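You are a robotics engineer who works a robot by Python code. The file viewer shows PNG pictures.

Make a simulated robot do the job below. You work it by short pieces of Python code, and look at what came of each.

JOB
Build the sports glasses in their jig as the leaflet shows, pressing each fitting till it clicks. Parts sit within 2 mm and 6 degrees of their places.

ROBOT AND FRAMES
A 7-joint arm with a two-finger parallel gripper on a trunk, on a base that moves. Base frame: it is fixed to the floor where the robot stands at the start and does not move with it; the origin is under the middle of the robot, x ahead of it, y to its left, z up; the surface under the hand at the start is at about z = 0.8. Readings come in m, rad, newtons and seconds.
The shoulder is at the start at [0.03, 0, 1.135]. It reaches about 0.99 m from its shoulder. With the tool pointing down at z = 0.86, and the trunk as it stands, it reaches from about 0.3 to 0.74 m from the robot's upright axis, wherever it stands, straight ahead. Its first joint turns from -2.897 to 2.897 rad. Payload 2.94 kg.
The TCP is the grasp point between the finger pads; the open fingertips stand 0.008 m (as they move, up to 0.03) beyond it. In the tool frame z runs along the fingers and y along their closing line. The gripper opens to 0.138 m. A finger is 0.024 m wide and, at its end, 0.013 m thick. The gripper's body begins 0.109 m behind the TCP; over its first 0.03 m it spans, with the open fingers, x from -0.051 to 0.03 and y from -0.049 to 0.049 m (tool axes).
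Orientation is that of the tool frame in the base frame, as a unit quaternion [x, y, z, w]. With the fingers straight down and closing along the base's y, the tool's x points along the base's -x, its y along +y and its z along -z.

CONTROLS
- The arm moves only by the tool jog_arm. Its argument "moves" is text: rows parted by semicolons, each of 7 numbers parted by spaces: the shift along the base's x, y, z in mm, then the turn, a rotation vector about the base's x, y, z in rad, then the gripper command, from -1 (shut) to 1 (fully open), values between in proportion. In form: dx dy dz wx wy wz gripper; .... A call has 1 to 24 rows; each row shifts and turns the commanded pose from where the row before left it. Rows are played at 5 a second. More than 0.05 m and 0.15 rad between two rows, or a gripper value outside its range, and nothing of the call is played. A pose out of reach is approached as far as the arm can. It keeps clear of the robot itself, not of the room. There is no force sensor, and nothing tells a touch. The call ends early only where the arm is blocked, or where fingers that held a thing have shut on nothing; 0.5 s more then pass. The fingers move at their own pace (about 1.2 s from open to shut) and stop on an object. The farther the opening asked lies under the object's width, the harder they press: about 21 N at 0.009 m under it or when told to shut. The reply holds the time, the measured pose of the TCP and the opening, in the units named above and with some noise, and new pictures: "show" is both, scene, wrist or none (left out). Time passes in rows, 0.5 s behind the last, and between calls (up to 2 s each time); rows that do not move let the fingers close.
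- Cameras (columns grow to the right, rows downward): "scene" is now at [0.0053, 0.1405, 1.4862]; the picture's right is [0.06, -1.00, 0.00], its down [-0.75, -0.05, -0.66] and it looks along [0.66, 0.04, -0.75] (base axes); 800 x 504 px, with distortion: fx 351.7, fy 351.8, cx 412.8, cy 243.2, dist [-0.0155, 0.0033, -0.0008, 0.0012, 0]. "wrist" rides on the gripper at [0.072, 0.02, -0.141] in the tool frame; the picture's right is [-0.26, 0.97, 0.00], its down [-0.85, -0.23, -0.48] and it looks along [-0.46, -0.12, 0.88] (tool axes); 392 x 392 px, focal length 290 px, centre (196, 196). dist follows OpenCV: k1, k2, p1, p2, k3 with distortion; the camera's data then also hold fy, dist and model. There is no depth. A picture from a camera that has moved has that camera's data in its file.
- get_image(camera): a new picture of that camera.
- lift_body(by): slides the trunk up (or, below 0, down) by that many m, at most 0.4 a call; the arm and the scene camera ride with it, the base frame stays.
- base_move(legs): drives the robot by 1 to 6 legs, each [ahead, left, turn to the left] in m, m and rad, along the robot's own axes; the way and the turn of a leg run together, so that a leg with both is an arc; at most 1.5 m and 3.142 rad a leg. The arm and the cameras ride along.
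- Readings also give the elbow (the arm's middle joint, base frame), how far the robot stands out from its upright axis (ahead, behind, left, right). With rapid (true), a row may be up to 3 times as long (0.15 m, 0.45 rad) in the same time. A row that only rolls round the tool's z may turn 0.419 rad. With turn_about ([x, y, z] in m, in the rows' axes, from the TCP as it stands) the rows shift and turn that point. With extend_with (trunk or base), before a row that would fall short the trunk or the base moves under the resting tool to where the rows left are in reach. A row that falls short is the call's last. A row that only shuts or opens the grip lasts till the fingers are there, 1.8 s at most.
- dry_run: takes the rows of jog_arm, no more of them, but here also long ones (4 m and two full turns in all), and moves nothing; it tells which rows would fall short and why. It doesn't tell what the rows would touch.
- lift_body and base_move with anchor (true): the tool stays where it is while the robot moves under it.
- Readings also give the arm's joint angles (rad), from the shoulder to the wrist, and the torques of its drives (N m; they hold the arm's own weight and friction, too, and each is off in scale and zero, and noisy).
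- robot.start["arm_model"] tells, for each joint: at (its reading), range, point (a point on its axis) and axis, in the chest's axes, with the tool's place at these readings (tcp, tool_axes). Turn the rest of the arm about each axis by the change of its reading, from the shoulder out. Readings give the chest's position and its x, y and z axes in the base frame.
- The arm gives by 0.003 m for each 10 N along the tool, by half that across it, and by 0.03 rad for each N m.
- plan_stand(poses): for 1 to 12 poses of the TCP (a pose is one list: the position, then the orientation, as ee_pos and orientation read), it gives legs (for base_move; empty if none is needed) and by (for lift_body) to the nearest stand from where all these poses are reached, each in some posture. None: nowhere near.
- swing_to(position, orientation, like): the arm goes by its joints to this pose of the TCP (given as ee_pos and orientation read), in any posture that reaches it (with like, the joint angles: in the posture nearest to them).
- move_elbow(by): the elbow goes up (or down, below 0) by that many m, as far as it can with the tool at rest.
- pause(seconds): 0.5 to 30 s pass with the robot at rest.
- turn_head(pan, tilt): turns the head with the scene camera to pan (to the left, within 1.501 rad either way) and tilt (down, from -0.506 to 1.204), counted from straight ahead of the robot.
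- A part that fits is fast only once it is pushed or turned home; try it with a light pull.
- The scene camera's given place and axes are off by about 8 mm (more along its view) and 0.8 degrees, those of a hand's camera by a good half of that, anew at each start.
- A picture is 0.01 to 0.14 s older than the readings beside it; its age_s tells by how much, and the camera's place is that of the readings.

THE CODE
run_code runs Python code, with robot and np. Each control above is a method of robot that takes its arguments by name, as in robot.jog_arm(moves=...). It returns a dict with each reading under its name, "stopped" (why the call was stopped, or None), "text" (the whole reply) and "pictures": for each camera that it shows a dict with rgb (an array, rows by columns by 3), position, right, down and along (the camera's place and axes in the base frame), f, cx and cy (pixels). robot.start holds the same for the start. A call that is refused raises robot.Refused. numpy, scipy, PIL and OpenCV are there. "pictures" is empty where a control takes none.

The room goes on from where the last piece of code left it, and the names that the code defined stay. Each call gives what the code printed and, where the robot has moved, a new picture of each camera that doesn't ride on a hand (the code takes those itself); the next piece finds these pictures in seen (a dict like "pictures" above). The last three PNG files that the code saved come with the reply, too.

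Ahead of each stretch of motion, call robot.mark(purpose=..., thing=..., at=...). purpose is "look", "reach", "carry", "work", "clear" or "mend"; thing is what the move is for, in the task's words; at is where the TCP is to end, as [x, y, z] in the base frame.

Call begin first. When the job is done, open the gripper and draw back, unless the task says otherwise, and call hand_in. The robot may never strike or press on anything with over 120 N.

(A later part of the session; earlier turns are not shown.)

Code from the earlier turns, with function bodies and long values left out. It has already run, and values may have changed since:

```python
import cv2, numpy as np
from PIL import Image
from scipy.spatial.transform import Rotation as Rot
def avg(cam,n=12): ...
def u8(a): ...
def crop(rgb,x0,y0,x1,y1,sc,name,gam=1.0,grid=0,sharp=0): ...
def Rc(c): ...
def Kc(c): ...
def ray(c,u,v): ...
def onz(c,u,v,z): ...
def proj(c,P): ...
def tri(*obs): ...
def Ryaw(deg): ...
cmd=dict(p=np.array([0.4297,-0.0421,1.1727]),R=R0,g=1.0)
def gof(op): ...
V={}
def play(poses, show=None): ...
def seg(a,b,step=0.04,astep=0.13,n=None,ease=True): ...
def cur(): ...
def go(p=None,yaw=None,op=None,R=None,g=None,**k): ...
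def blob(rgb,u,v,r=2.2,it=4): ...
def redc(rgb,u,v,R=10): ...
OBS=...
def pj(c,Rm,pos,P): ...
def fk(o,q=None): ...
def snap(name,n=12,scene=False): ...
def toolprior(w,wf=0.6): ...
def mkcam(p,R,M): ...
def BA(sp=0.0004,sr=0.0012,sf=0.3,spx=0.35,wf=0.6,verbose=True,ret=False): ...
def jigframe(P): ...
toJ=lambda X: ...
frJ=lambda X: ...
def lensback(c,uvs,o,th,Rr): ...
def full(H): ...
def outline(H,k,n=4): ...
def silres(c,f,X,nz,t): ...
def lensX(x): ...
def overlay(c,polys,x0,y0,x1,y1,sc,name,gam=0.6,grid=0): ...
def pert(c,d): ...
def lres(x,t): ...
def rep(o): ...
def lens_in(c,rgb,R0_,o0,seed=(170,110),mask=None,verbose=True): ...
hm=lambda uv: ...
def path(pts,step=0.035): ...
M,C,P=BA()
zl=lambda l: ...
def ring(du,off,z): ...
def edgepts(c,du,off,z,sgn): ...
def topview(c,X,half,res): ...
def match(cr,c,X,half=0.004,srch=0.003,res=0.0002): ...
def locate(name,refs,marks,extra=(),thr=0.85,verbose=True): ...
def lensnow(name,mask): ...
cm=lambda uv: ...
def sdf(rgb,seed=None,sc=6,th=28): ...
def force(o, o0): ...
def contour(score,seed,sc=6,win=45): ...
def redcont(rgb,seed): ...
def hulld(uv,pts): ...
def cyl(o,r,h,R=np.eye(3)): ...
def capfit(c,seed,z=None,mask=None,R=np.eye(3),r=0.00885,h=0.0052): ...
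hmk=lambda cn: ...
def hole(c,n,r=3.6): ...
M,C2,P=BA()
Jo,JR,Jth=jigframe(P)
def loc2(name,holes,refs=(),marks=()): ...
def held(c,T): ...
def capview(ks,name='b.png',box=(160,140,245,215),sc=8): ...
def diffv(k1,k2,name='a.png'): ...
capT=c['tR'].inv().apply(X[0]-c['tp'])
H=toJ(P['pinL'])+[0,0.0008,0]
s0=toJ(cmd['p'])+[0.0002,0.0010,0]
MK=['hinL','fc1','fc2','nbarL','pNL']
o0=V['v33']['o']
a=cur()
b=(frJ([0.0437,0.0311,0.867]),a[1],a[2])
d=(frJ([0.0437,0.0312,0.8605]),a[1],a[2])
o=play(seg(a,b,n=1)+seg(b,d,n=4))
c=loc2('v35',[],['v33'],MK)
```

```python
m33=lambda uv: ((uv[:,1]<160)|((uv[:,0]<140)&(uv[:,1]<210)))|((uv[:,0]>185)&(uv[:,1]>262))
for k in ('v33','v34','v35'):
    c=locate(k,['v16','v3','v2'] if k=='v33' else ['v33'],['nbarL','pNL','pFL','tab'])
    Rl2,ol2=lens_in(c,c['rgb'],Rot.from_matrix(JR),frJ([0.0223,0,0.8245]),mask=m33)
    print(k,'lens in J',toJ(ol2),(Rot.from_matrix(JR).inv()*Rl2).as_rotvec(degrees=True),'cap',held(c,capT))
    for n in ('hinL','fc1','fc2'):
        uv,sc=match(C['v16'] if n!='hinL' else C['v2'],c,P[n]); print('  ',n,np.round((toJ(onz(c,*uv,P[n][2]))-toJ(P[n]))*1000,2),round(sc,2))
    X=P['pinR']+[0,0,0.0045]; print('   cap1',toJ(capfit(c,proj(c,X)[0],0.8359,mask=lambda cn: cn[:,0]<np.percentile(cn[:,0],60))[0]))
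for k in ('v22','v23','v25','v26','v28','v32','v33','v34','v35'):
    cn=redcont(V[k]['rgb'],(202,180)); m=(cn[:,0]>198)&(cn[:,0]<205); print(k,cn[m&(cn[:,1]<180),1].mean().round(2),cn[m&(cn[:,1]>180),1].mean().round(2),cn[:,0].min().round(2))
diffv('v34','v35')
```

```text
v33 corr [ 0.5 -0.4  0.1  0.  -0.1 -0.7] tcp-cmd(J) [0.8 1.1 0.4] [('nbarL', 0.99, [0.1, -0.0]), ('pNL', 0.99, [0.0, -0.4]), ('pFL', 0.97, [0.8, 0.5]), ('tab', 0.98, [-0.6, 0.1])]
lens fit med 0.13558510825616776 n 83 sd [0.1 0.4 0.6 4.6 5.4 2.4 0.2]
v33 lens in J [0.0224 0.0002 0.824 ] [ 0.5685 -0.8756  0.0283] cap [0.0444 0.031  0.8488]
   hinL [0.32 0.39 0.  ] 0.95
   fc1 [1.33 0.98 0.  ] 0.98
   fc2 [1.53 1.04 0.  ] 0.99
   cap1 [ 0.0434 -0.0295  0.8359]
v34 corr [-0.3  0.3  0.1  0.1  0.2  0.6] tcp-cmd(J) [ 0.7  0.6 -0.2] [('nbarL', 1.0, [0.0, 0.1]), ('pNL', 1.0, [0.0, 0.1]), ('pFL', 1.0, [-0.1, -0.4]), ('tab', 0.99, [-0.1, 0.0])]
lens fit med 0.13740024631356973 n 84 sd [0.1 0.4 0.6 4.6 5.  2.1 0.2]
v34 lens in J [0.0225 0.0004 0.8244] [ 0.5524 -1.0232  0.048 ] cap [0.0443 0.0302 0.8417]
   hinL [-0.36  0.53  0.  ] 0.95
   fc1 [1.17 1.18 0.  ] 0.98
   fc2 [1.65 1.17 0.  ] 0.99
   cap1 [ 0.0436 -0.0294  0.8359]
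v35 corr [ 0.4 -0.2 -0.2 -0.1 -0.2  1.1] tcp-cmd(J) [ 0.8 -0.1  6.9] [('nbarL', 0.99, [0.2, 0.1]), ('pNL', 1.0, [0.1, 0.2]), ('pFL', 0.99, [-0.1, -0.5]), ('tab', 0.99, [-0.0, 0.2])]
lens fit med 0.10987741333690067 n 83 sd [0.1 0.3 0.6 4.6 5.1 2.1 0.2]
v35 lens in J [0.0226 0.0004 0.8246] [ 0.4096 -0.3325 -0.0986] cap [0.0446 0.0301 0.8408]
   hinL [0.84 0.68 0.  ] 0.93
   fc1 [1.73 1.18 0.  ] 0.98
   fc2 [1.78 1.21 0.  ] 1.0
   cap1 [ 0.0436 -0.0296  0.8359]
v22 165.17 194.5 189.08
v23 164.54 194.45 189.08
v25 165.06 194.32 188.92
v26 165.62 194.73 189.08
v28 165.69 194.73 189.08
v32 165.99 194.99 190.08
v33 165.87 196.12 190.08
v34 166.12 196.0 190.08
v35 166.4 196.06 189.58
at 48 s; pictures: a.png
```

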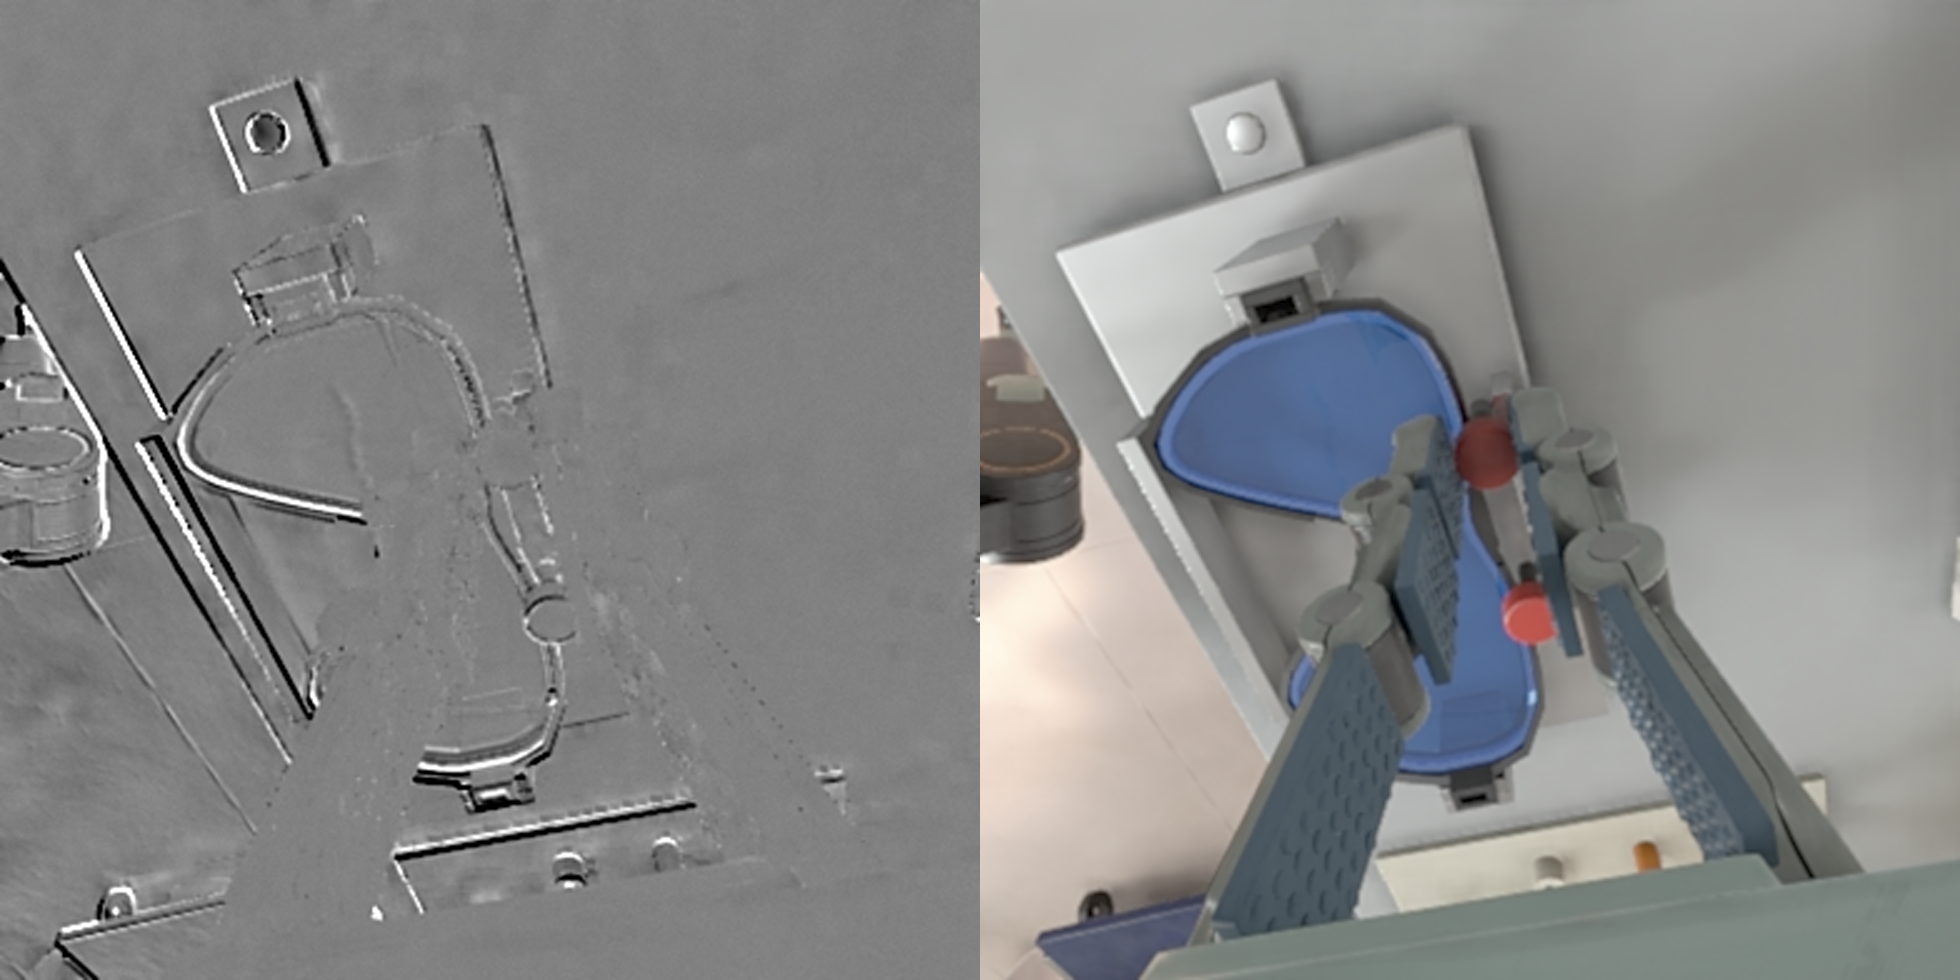

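```python
ims=[]
for k in ('v23','v25','v28','v33','v34','v35'):
    a=V[k]['rgb'][155:202,184:220]@np.array([0.3,0.59,0.11]); a=cv2.resize(a.astype(np.float32),None,fx=12,fy=12,interpolation=cv2.INTER_CUBIC)
    ims.append(u8((a-5)*6))
    print(k,np.round((V[k]['rgb'][162:199,200:204].mean(1)@np.array([0.3,0.59,0.11]))).astype(int).tolist())
Image.fromarray(np.vstack([np.hstack(ims[:3]),np.hstack(ims[3:])])).save('a.png')
```

```text
v23 [18, 18, 16, 21, 30, 33, 33, 32, 31, 30, 29, 29, 29, 28, 27, 27, 27, 28, 28, 28, 28, 28, 27, 26, 26, 27, 27, 28, 29, 29, 30, 32, 42, 47, 46, 47, 50]
v25 [16, 18, 16, 20, 25, 26, 27, 28, 29, 29, 28, 29, 29, 28, 27, 27, 27, 27, 28, 27, 27, 27, 27, 26, 26, 27, 27, 28, 28, 29, 30, 31, 39, 45, 52, 59, 65]
v28 [29, 22, 25, 25, 23, 24, 27, 27, 29, 30, 29, 29, 30, 29, 28, 28, 28, 28, 29, 29, 28, 28, 28, 27, 27, 28, 29, 29, 29, 31, 32, 34, 40, 37, 34, 35, 35]
v33 [18, 18, 19, 20, 26, 30, 32, 33, 33, 31, 29, 28, 29, 29, 28, 28, 28, 28, 29, 29, 29, 29, 28, 28, 27, 27, 28, 28, 29, 30, 32, 33, 38, 45, 36, 29, 29]
v34 [28, 25, 19, 19, 24, 29, 30, 30, 31, 31, 28, 28, 28, 28, 28, 28, 28, 28, 29, 29, 29, 28, 28, 27, 27, 27, 27, 28, 29, 30, 32, 32, 37, 48, 45, 38, 35]
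v35 [29, 28, 22, 20, 23, 28, 30, 30, 31, 31, 29, 29, 30, 29, 28, 28, 28, 28, 28, 28, 28, 28, 28, 27, 27, 28, 28, 29, 30, 31, 33, 33, 35, 45, 51, 47, 43]
at 48 s; pictures: a.png
```

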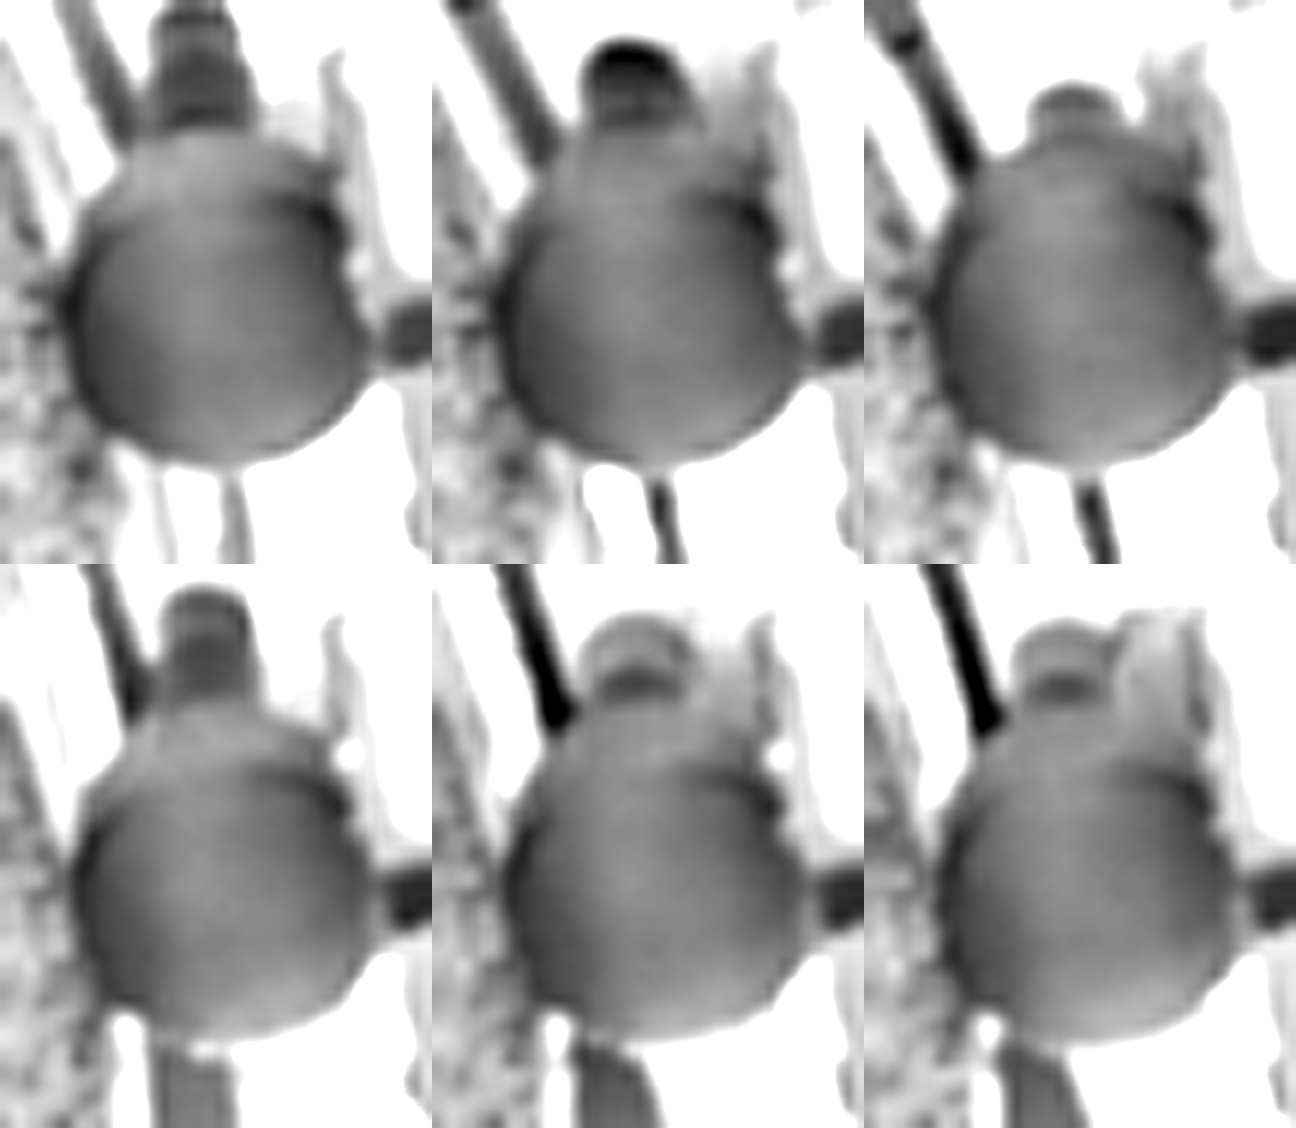

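```python
robot.mark(purpose='mend',thing='second red pin',at=list(frJ([0.0437,0.032,0.869])))
JM=['nbarL','pNL','pFL','tab']
a=cur(); b=(frJ([0.0436,0.0312,0.8690]),a[1],a[2]); d=(frJ([0.0434,0.0318,0.8700]),a[1],a[2])
o=play(seg(a,b,n=2)+seg(b,d,n=2))
c=loc2('v36',[],['v33'],JM); print('cap',held(c,capT),force(o,o0))
```

```text
t 49.3 cmd [0.4997 0.156  0.87  ] ee-cmd [-1.2 -0.8 -0. ] fk-cmd [-0.7  0.4 -0.5] dR [ 0.5 -3.5  2.8] op 0.0176 tq [-0.38, -16.2, -2.61, -4.32, 0.08, -0.1, -0.04]
v36 corr [-0.1 -0.6 -0.2 -0.3 -0.1  0.5] tcp-cmd(J) [-1.2  0.2 -0.4] [('nbarL', 0.98, [-0.0, 0.0]), ('pNL', 1.0, [0.1, 0.0]), ('pFL', 0.99, [-0.3, -0.1]), ('tab', 1.0, [0.1, 0.1])]
cap [0.0422 0.031  0.843 ] [0.2 0.2 0.3]
at 49 s; pictures: scene
```

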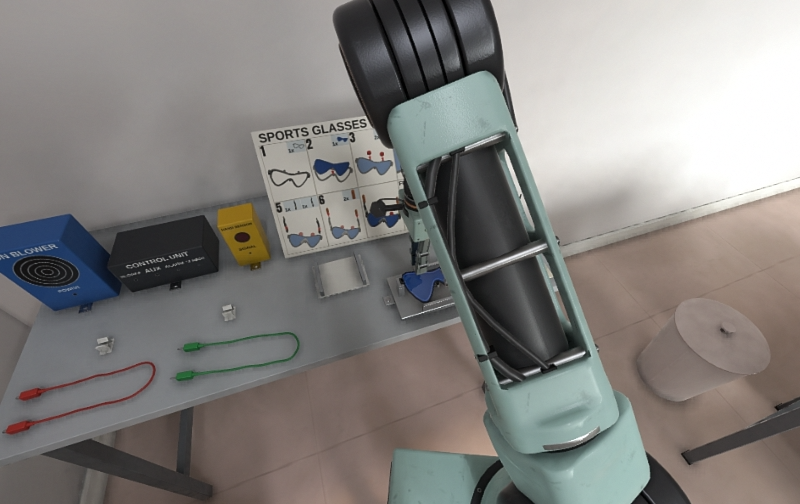

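```python
o=go(frJ([0.0441,0.0319,0.8697]),n=2)
c=loc2('v37',[],['v33'],JM); print('cap',held(c,capT),force(o,o0))
Rl2,ol2=lens_in(c,c['rgb'],Rot.from_matrix(JR),frJ([0.0223,0,0.8245]),mask=m33); print('lens in J',toJ(ol2))
```

```text
t 50.1 cmd [0.5003 0.1563 0.8697] ee-cmd [ 1.2  0.3 -1.1] fk-cmd [ 0.9  0.5 -0.6] dR [-0.  -1.7  2.8] op 0.0176 tq [0.12, -15.99, -2.5, -4.8, 0.17, -0.07, -0.07]
v37 corr [-0.1  0.  -0.1 -0.  -0.   0.4] tcp-cmd(J) [ 0.8  0.3 -0.8] [('nbarL', 0.98, [0.0, 0.0]), ('pNL', 1.0, [0.1, 0.1]), ('pFL', 0.99, [-0.1, -0.1]), ('tab', 0.99, [-0.0, 0.0])]
cap [0.0448 0.0312 0.8422] [-0.7  0.6  1.2]
lens fit med 0.11911565821975612 n 83 sd [0.1 0.4 0.6 4.6 5.  2.2 0.2]
lens in J [0.022  0.0001 0.8244]
at 50 s; pictures: scene
```

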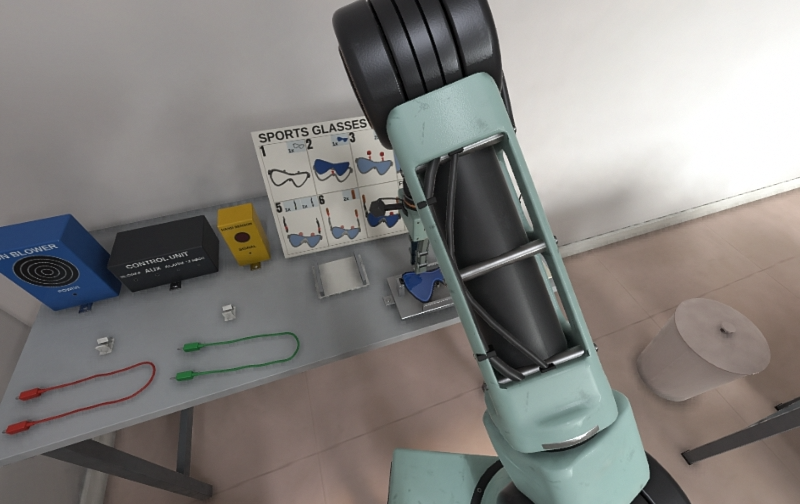

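```python
robot.mark(purpose='work',thing='second red pin',at=list(frJ([0.0437,0.032,0.862])))
a=cur(); b=(frJ([0.0436,0.0319,0.8690]),a[1],a[2]); d=(frJ([0.0436,0.0319,0.8660]),a[1],a[2])
o=play(seg(a,b,n=1)+seg(b,d,n=3))
c=loc2('v38',[],['v33'],JM); print('cap',held(c,capT),force(o,o0))
```

```text
t 51.2 cmd [0.4998 0.1561 0.866 ] ee-cmd [-0.1  1.9 -0.6] fk-cmd [-0.1  0.3 -0.9] dR [-0.3 -0.6  0.3] op 0.0176 tq [0.28, -15.99, -2.23, -4.59, 0.13, -0.06, -0.11]
v38 corr [ 0.5 -0.6  0.2 -0.1  0.1  0.9] tcp-cmd(J) [ 0.2  0.6 -0.5] [('nbarL', 1.0, [0.2, 0.3]), ('pNL', 1.0, [0.0, 0.1]), ('pFL', 0.99, [-0.0, -0.2]), ('tab', 0.99, [-0.1, -0.0])]
cap [0.0437 0.0315 0.8389] [-0.4  0.5  1.2]
at 51 s; pictures: scene
```

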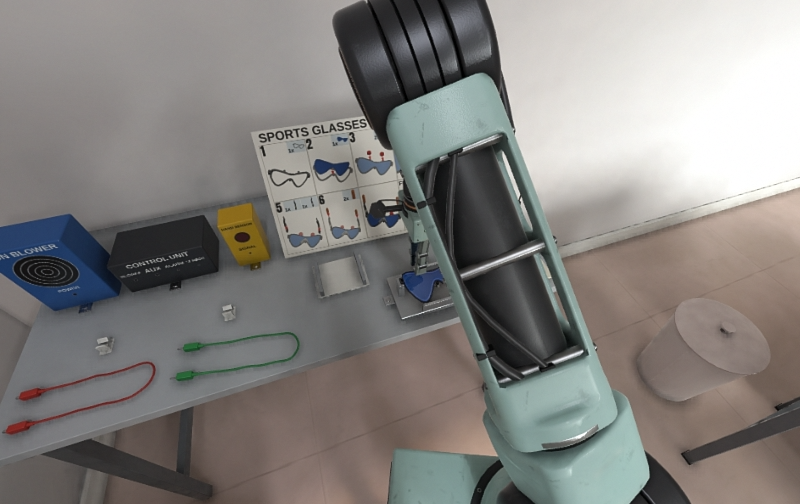

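```python
o=go(frJ([0.0436,0.0319,0.8545]),n=5)
c=loc2('v39',[],['v33'],JM); print('cap',held(c,capT),force(o,o0))
if held(c,capT)[2]<0.8366:
    o=go(frJ([0.0437,0.0319,0.8648]),n=4)
    c=loc2('v40',[],['v33'],JM); print('cap',held(c,capT),force(o,o0))
    diffv('v39','v40')
```

```text
t 52.5 cmd [0.4998 0.1561 0.8545] ee-cmd [0.2 0.8 6.6] fk-cmd [0.4 0.7 7.8] dR [ 2.  -4.1  1.5] op 0.0176 tq [-0.17, -10.7, -0.94, -2.13, 0.31, -0.67, -0.12]
v39 corr [-0.1 -0.3  0.1 -0.1  0.1  0.1] tcp-cmd(J) [0.2 0.5 7.5] [('nbarL', 0.98, [-0.1, 0.1]), ('pNL', 1.0, [0.0, 0.1]), ('pFL', 0.99, [-0.0, 0.0]), ('tab', 1.0, [0.0, -0.0])]
cap [0.0438 0.0314 0.8354] [-1.5  0.3 13.3]
t 53.8 cmd [0.4999 0.1562 0.8648] ee-cmd [0.2 0.5 1.2] fk-cmd [0.4 0.6 1.6] dR [ 0.7 -4.   2.4] op 0.0176 tq [-0.07, -16.62, -2.31, -5.16, 0.12, 0.13, 0.02]
v40 corr [-0.5 -0.  -0.5 -0.  -0.1  0.1] tcp-cmd(J) [-0.2  0.8  0.9] [('nbarL', 0.99, [0.1, -0.2]), ('pNL', 0.99, [0.1, -0.0]), ('pFL', 0.99, [-0.2, 0.1]), ('tab', 0.99, [-0.1, 0.0])]
cap [0.0435 0.0317 0.839 ] [-0.6  0.1 -0.2]
at 54 s; pictures: scene, a.png
```

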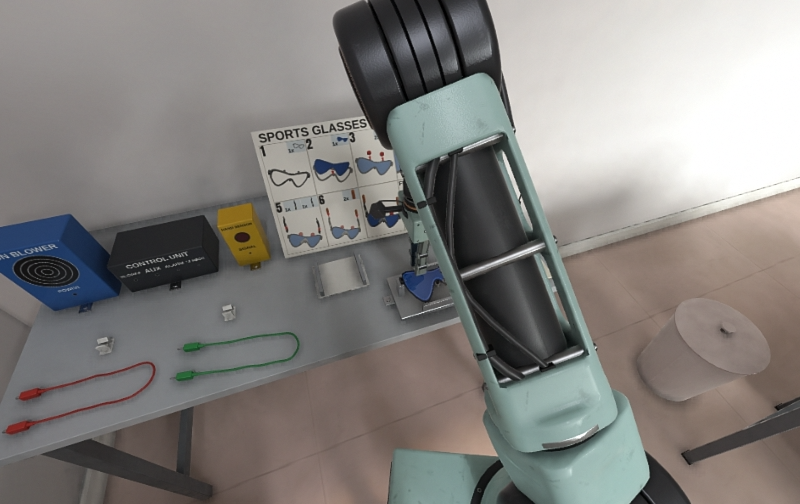

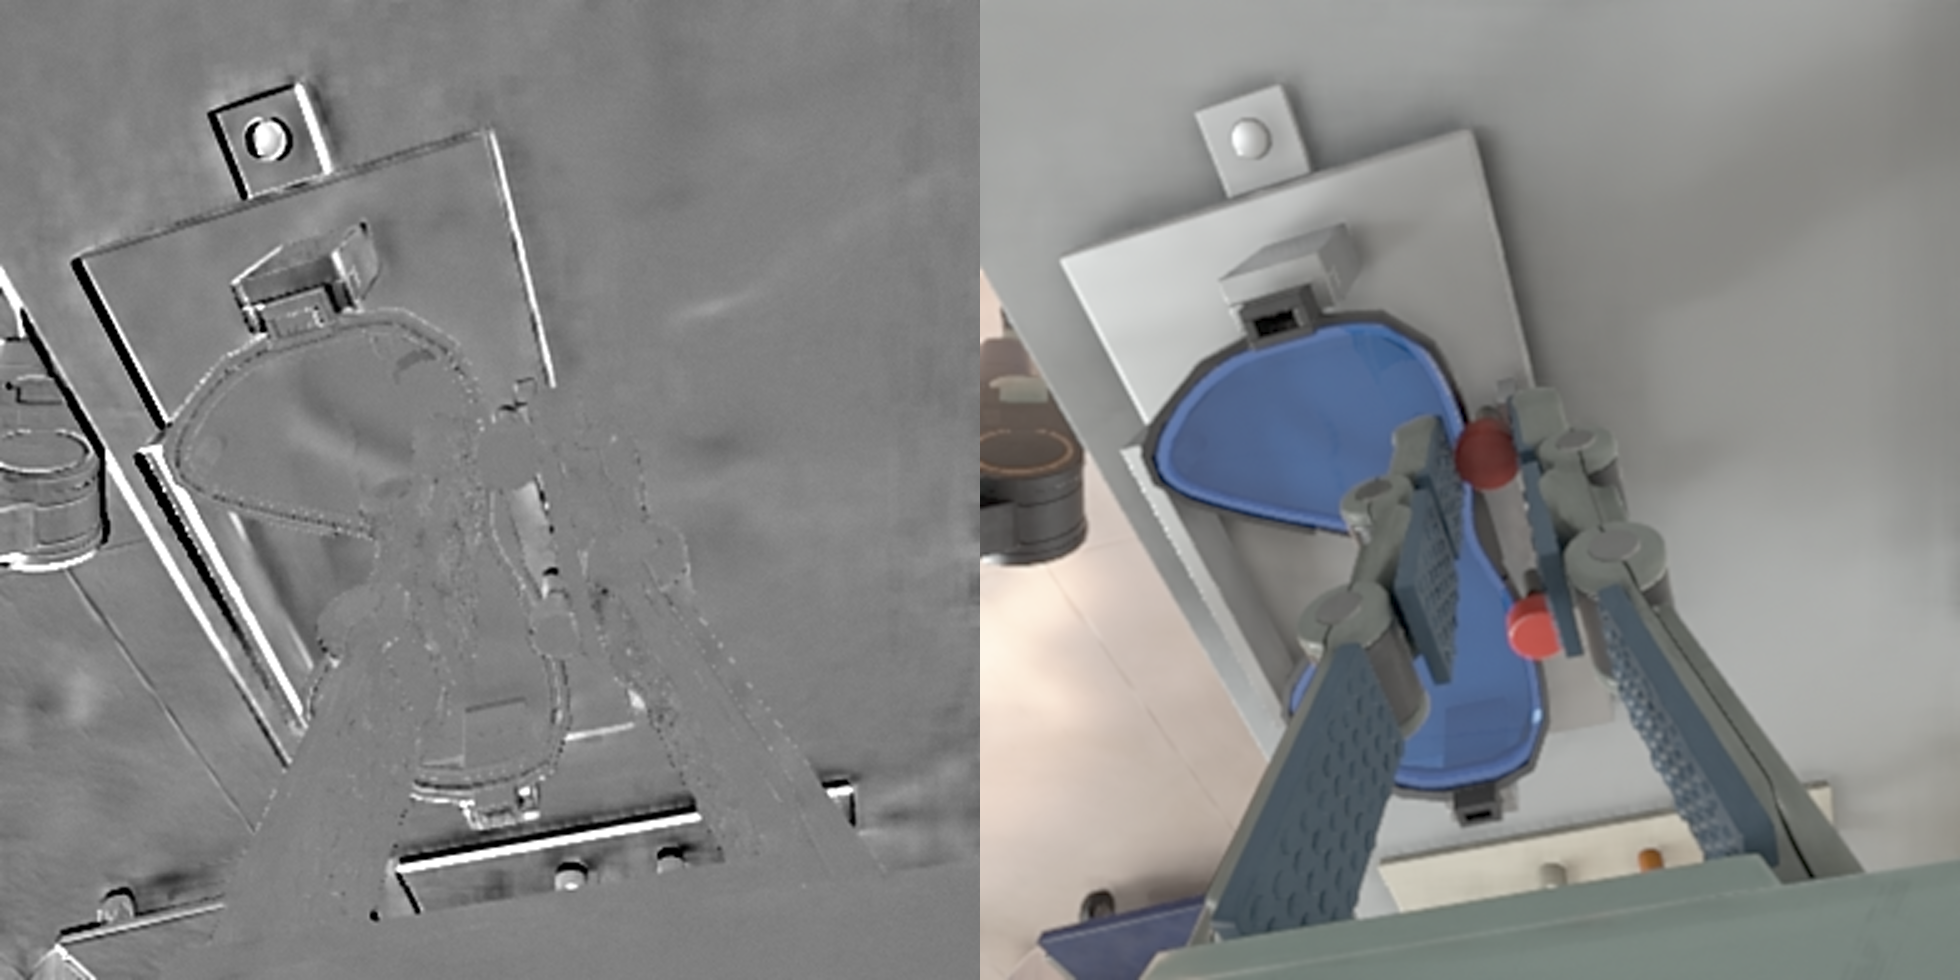

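```python
def around(k,X,hw,sc,gam=0.8,polys=(),grid=10):
    u,v=np.round(proj(C[k],X)[0]).astype(int); u=int(np.clip(u,hw,C[k]['rgb'].shape[1]-hw)); v=int(np.clip(v,hw,C[k]['rgb'].shape[0]-hw))
    im=overlay(C[k],list(polys),u-hw,v-hw,u+hw,v+hw,sc,None,gam=gam,grid=grid); cv2.putText(im,k,(40,50),0,0.8,(255,0,0),2); return im
Xn=frJ([-0.027,-0.2245,0.82])
Image.fromarray(np.hstack([around('v30',Xn,44,10),around('v32',Xn,44,10)])).save('a.png')
Image.fromarray(np.vstack([np.hstack([around('v1',Xn,24,15),around('v2',Xn,24,15)]),np.hstack([around('v23',Xn,30,12),around('S0',Xn,15,24)])])).save('b.png')
```

```text
at 54 s; pictures: a.png, b.png
```

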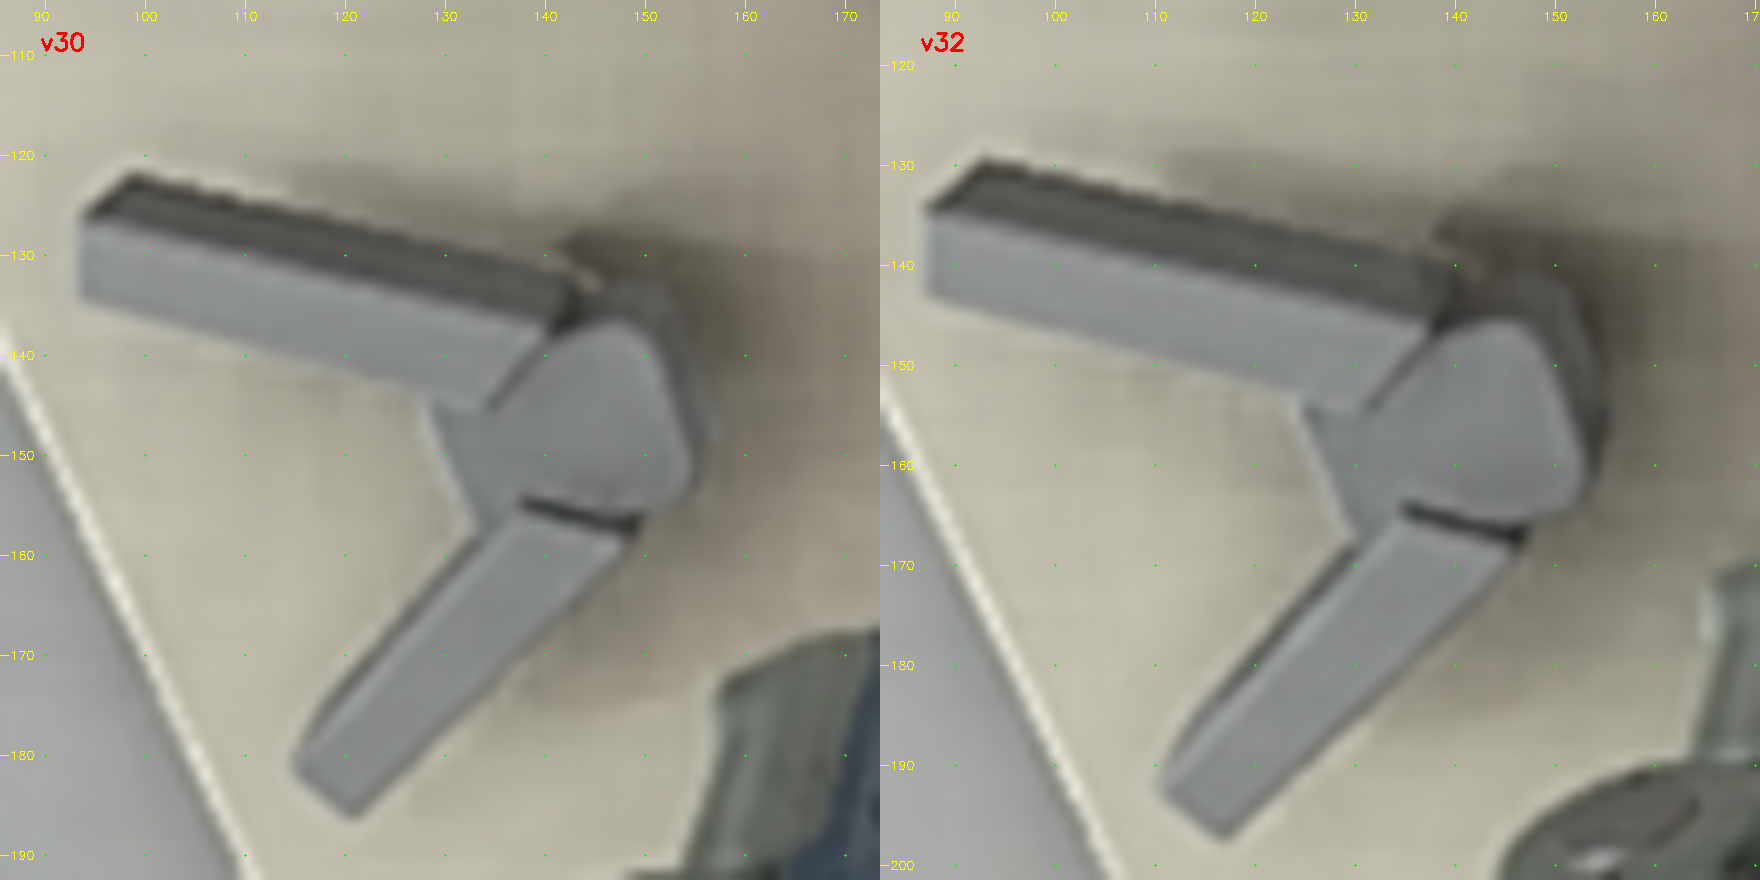

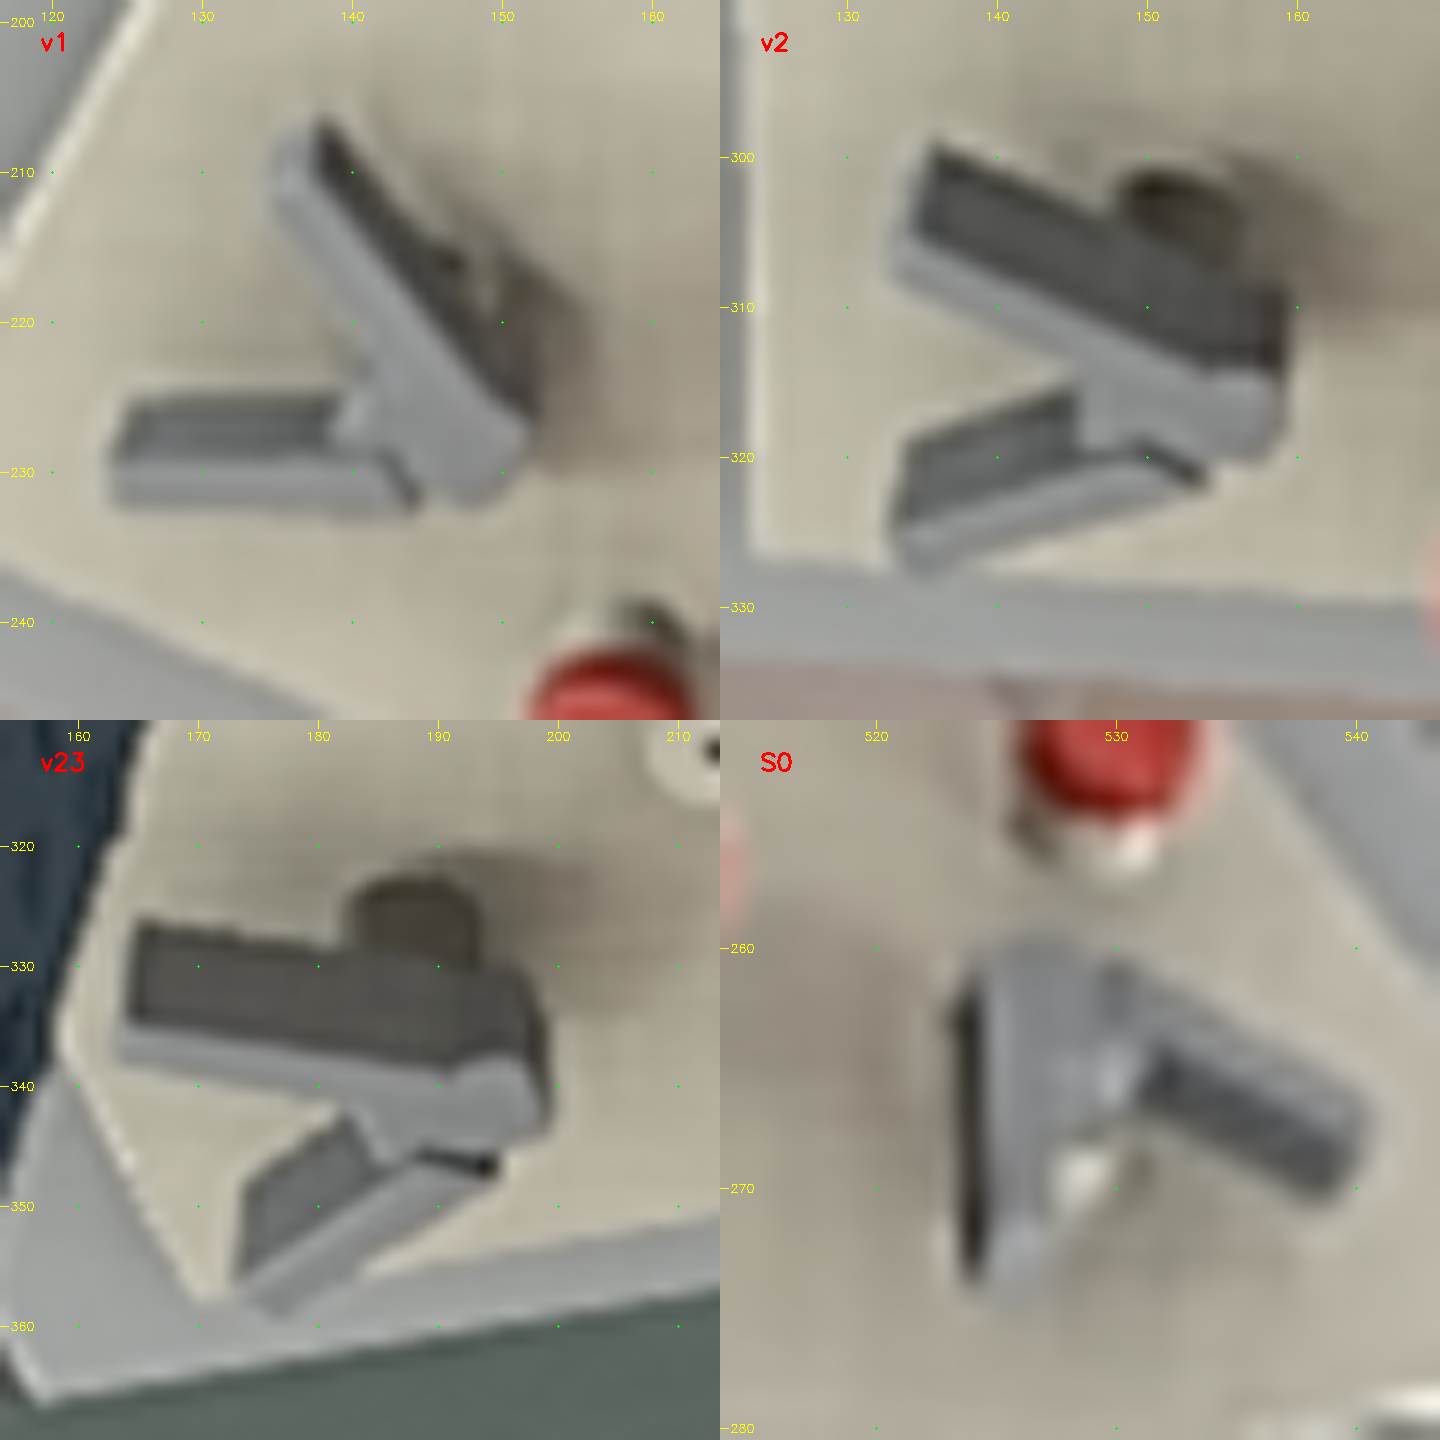

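```python
NO={('tipOb',1):dict(v30=(98.7,121.8),v32=(93,129),v23=(164.8,326),v2=(136,298.8),v1=(138.2,206.3)),
('tipOt',1):dict(v30=(93.3,126.3),v32=(86.8,134.5),v23=(163.8,334.5),v2=(134,305.3)),
('tipIt',1):dict(v30=(93,134.3),v32=(86.7,143),v23=(162.7,337.7),v2=(132.8,308),v1=(134.3,212)),
('rootO',1):dict(v30=(141,137.8),v32=(138,147),v23=(191.5,339)),
('rootI',1):dict(v30=(134,145.5),v32=(130.8,155)),
('rootI',-1):dict(v30=(137.3,155.2),v32=(134.3,165),v23=(187.7,346),v2=(149.3,319.7),v1=(142,229.2)),
('rootO',-1):dict(v30=(148.7,158.5),v32=(146.7,168.7),v23=(195,348),v2=(154.3,322.3),v1=(144.5,233)),
('tipOt',-1):dict(v30=(120.8,186.7),v32=(117,197.7),v23=(177,359.7),v2=(135,328.2),v1=(123.8,232.3)),
('tipIt',-1):dict(v30=(114.3,181.5),v32=(110,192.7),v23=(172.7,357.5),v2=(132.7,326),v1=(123.8,229.3)),
('tipIb',-1):dict(v23=(173.8,348.2),v2=(134,319),v1=(125,225))}
for (n,s_),ob in NO.items():
    if len(ob)>3: OBS['n_%s%d'%(n,s_)]=ob
OBS['tNL'].update(v30=tuple(match(C['v20'],C['v30'],P['tNL'])[0]),v32=tuple(match(C['v20'],C['v32'],P['tNL'])[0]))
OBS['holdA']={k:hole(C[k],'holdA',r=r) for k,r in (('v30',4.2),('v32',4.5),('v23',2.2))}
OBS['redB']['v30']=redc(V['v30']['rgb'],201,170,16)
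OBS['tFL']['v23']=tuple(match(C['v2'],C['v23'],P['tFL'])[0])
Pold=dict(P); M,C2,Pn=BA(verbose=True); C.update(C2); P.update(Pn); Jo,JR,Jth=jigframe(P); CT=mkcam(np.zeros(3),Rot.identity(),M)
for (n,s_),ob in NO.items():
    X,e=tri(*[(C[k],*uv) for k,uv in ob.items()]); print(n,s_,np.round(toJ(X)*1000,1),np.abs(e).max())
print('holdA',toJ(P['holdA']))
for n,uv in dict(fL=(149.5,136.5),fR=(155.3,153.5),bL=(127.3,144),bR=(133,157.5)).items(): print(n,toJ(onz(C['v30'],*uv,0.8255)))
print('holder base top edge',toJ(onz(C['v23'],188,322.3,0.8022)),toJ(onz(C['v2'],152,301,0.8022)), 'sides',toJ(onz(C['v23'],182.3,327,0.8035)),toJ(onz(C['v23'],193.7,326,0.8035)))
```

```text
cost 250.3 dof 290 mount [ 0.0081 -0.0022 -0.0026 -0.0069 -0.0016  0.0057 -0.0161] sd [0.0004 0.0002 0.0015 0.0012 0.0013 0.0009 0.2751] 
 finger w,L,dy,dyb [0.0116 0.0316 0.0004 0.0018] ztip [0.0082 0.0225 0.0281 0.0295 0.029 ] rms 0.5366892443323782
S0 [ 0.2 -6.2 -5.9 -0.9  0.2  2.8]
v0 [-0.1 -0.1 -0.3 -0.6  0.8 -0.4]
v1 [ 0.1  0.2 -0.2  0.5  0.4  0.6]
v13 [-0.6  0.1 -0.2 -0.  -0.  -0.3]
v14 [-0.2  0.   0.   0.  -0.  -0.4]
v16 [0.3 0.1 0.3 0.  0.1 0.6]
v2 [ 0.4  0.1  0.4 -0.  -0.6 -1.2]
v20 [ 0.1 -0.1 -0.1  0.  -0.3 -0.5]
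v23 [ 0.2 -0.1  0.3 -0.  -0.4  1.3]
v3 [-0.4  0.3  0.2 -1.   1.2  0.2]
v30 [ 0.   0.1 -0.  -0.   0.   0.1]
v32 [-0.  -0.5 -0.  -0.1 -0.   0.1]
v4 [ 0.2 -0.3  0.2 -0.7 -0.3  0.6]
v5 [ 0.   0.  -0.   0.1 -0.1  0.1]
v8 [-0.1 -0.2 -0.4  0.4 -0.1  0.2]
v9 [-0.1  0.3 -0.   0.1 -0.1 -0.9]
nose [0.4727 0.1095 0.8273] {'v0': (0.8, 0.6)}
pinL [0.5007 0.1546 0.8315] {}
pinR [0.5248 0.0996 0.8315] {}
hinL [0.4495 0.1885 0.8549] {}
hinR [0.5151 0.0387 0.855 ] {}
pFL [0.4854 0.2285 0.8101] {'v3': (-1.3, 0.0)}
pNL [0.3811 0.183  0.8104] {'S0': (0.3, 0.6)}
pFR [0.5681 0.0383 0.8107] {}
pNR [ 0.4641 -0.0075  0.81  ] {'v2': (0.6, -0.5), 'v3': (-1.0, 0.6)}
apex [0.4831 0.1136 0.8215] {'v8': (-0.8, -1.2)}
tNL [ 0.4862 -0.0728  0.8023] {'v1': (-0.8, 0.4), 'v3': (-0.3, 0.7), 'v20': (0.1, -0.7)}
tFL [0.6693 0.0061 0.8027] {'v1': (0.1, -0.6)}
redA [ 0.5644 -0.0645  0.8195] {}
redB [ 0.5866 -0.1154  0.8195] {}
sNL [0.4222 0.3759 0.8067] {}
sFL [0.5091 0.4144 0.8089] {}
tab [0.4152 0.2227 0.8031] {}
barL [0.5066 0.1681 0.828 ] {}
nbarL [0.402  0.1387 0.8314] {'v8': (0.4, 0.6), 'v9': (-0.1, -0.7)}
n_tipOb1 [ 0.5161 -0.0924  0.8162] {}
n_tipOt1 [ 0.5156 -0.0927  0.8262] {}
n_tipIt1 [ 0.5156 -0.0977  0.8267] {}
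n_rootI-1 [ 0.5436 -0.1078  0.8265] {'v23': (0.6, 0.1)}
n_rootO-1 [ 0.5512 -0.1089  0.827 ] {}
n_tipOt-1 [ 0.5337 -0.1321  0.8271] {}
n_tipIt-1 [ 0.5292 -0.1288  0.8273] {}
holdA [ 0.5644 -0.0647  0.8154] {}
tipOb 1 [ -41.3 -202.5  816.1] 0.4
tipOt 1 [ -41.7 -202.5  826.2] 0.2
tipIt 1 [ -43.6 -206.9  826.9] 0.4
rootO 1 [ -15.8 -217.3  826.2] 0.2
rootI 1 [ -20.9 -220.   829.4] 0.1
rootI -1 [ -22.1 -227.4  826.6] 0.6
rootO -1 [ -15.7 -231.6  826.9] 0.2
tipOt -1 [ -41.  -246.   826.9] 0.4
tipIt -1 [ -43.7 -240.9  827.3] 0.2
tipIb -1 [ -44.  -242.   815.6] 0.3
holdA [ 0.0142 -0.1963  0.8154]
fL [-0.0105 -0.2181  0.8255]
fR [-0.0107 -0.2298  0.8255]
bL [-0.0259 -0.2189  0.8255]
bR [-0.0257 -0.2285  0.8255]
holder base top edge [-0.0211 -0.2208  0.8022] [-0.0219 -0.2205  0.8022] sides [-0.0291 -0.2252  0.8035] [-0.0161 -0.227   0.8035]
at 54 s; pictures: none, as the robot has not moved
```

```python
YU=Jth-90
robot.mark(purpose='clear',thing='second red pin',at=list(frJ([0.0437,0.028,0.885])))
a=cur(); b=(frJ([0.0437,0.0313,0.8610]),a[1],a[2]); d=(frJ([0.0437,0.0313,0.8616]),a[1],gof(0.024))
play(seg(a,b,n=2)+seg(b,d,n=3))
N=np.array([-0.0231,-0.2242])
robot.mark(purpose='reach',thing='nose piece',at=list(frJ([N[0],N[1],0.848])))
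path([(frJ([0.0437,0.031,0.872]),YU,0.026),(frJ([0.041,0.020,0.893]),YU,0.03),(frJ([0.033,-0.015,0.903]),YU,0.036,0.045),(frJ([N[0]+0.010,-0.17,0.900]),YU,0.036,0.045),(frJ([N[0]+0.003,N[1]+0.022,0.891]),YU,0.036),(frJ([N[0],N[1]+0.004,0.879]),YU,0.036),(frJ([N[0],N[1],0.868]),YU,0.036),(frJ([N[0],N[1],0.862]),YU,0.036)])
c=loc2('v41',['holdA'],['v30','v20'],['tNL'])
print(toJ(c['tp']))
crop(c['rgb'],90,80,300,260,6,'a.png',grid=10,sharp=0.7,gam=0.7)
```

```text
t 55.1 cmd [0.5002 0.1557 0.8616] ee-cmd [-0.6  0.3 -0.1] fk-cmd [-0.4  0.   0.9] dR [ 1.2 -1.2  2.6] op 0.0242 tq [-0.51, -16.56, -2.45, -4.47, 0.18, -0.07, -0.04]
t 57.7 cmd [ 0.5414 -0.1052  0.862 ] ee-cmd [ 1.7  0.7 -0.6] fk-cmd [1.9 0.2 1.2] dR [ 2.3 -3.   1.9] op 0.0363 tq [-0.55, -17.9, -2.83, -4.33, 0.0, -0.03, -0.03]
v41 corr [-0.3  0.6 -0.1  0.1  0.1  0. ] tcp-cmd(J) [1.6 0.6 0.6] [('tNL', 0.99, [-0.1, -0.1]), ('holdA', 1.0, [0.0, -0.1])]
[-0.0215 -0.2236  0.8626]
at 58 s; pictures: scene, a.png
```

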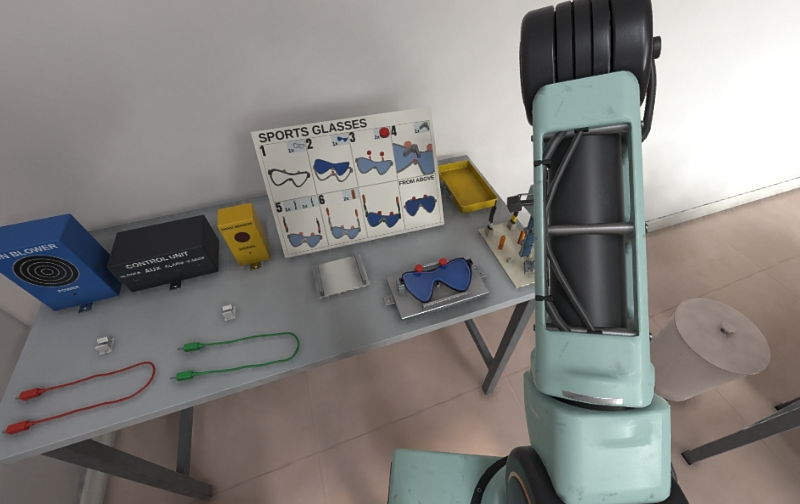

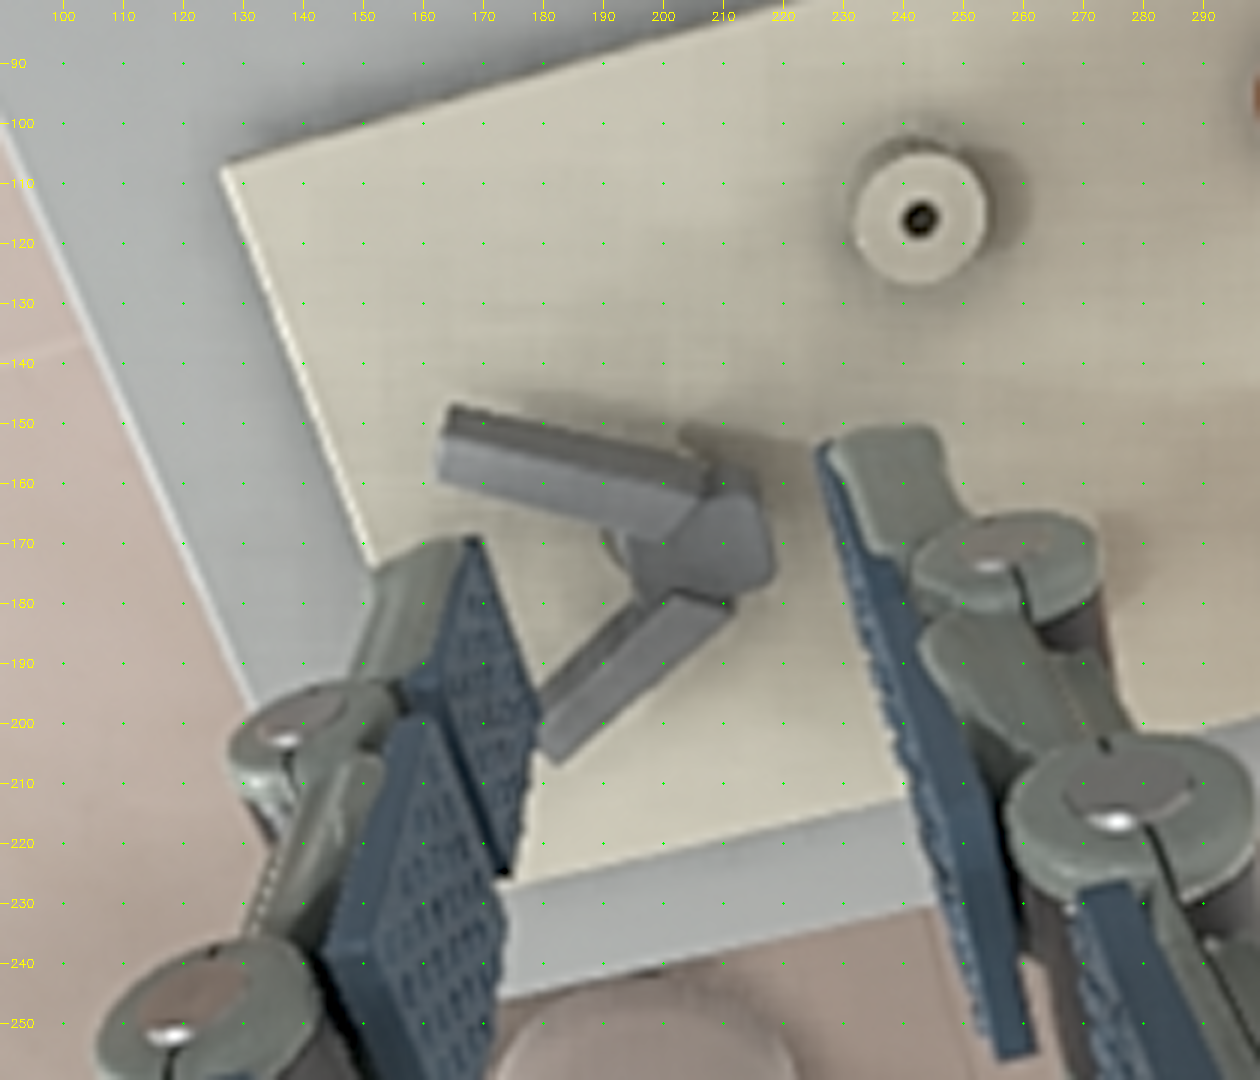

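```python
for n,uv,z in (('fL',(214.5,162),0.8255),('fR',(219,176),0.8255),('tipItL',(162,159.3),0.8267),('tipOtR',(182,207.3),0.8267),('rootOR',(212,181.7),0.8267)): print(n,np.round(toJ(onz(c,*uv,z))*1000,1))
o0=V['v41']['o']
o=go(frJ([-0.0232,-0.2244,0.8476]),step=0.005)
c=loc2('v42',['holdA'],['v41'],['tNL']); print(toJ(c['tp']),force(o,o0))
crop(c['rgb'],120,130,280,250,8,'a.png',grid=10,sharp=0.7,gam=0.7)
```

```text
fL [ -10.9 -218.5  825.5]
fR [ -10.4 -229.3  825.5]
tipItL [ -43.9 -206.8  826.7]
tipOtR [ -41.8 -245.8  826.7]
rootOR [ -16.  -231.7  826.7]
t 58.8 cmd [ 0.5414 -0.1054  0.8476] ee-cmd [-0.5  1.1  0.7] fk-cmd [ 0.3 -0.1  2. ] dR [ 1.8 -3.1  0.9] op 0.0363 tq [0.33, -17.3, -2.94, -4.47, 0.1, -0.08, -0.14]
v42 corr [-0.2  0.6 -0.   0.1  0.1  0. ] tcp-cmd(J) [0.3 0.9 1.1] [('tNL', 0.99, [-0.1, -0.0]), ('holdA', 1.0, [0.0, -0.1])]
[-0.0229 -0.2235  0.8487] [-0.2  1.2  1.5]
at 59 s; pictures: scene, a.png
```

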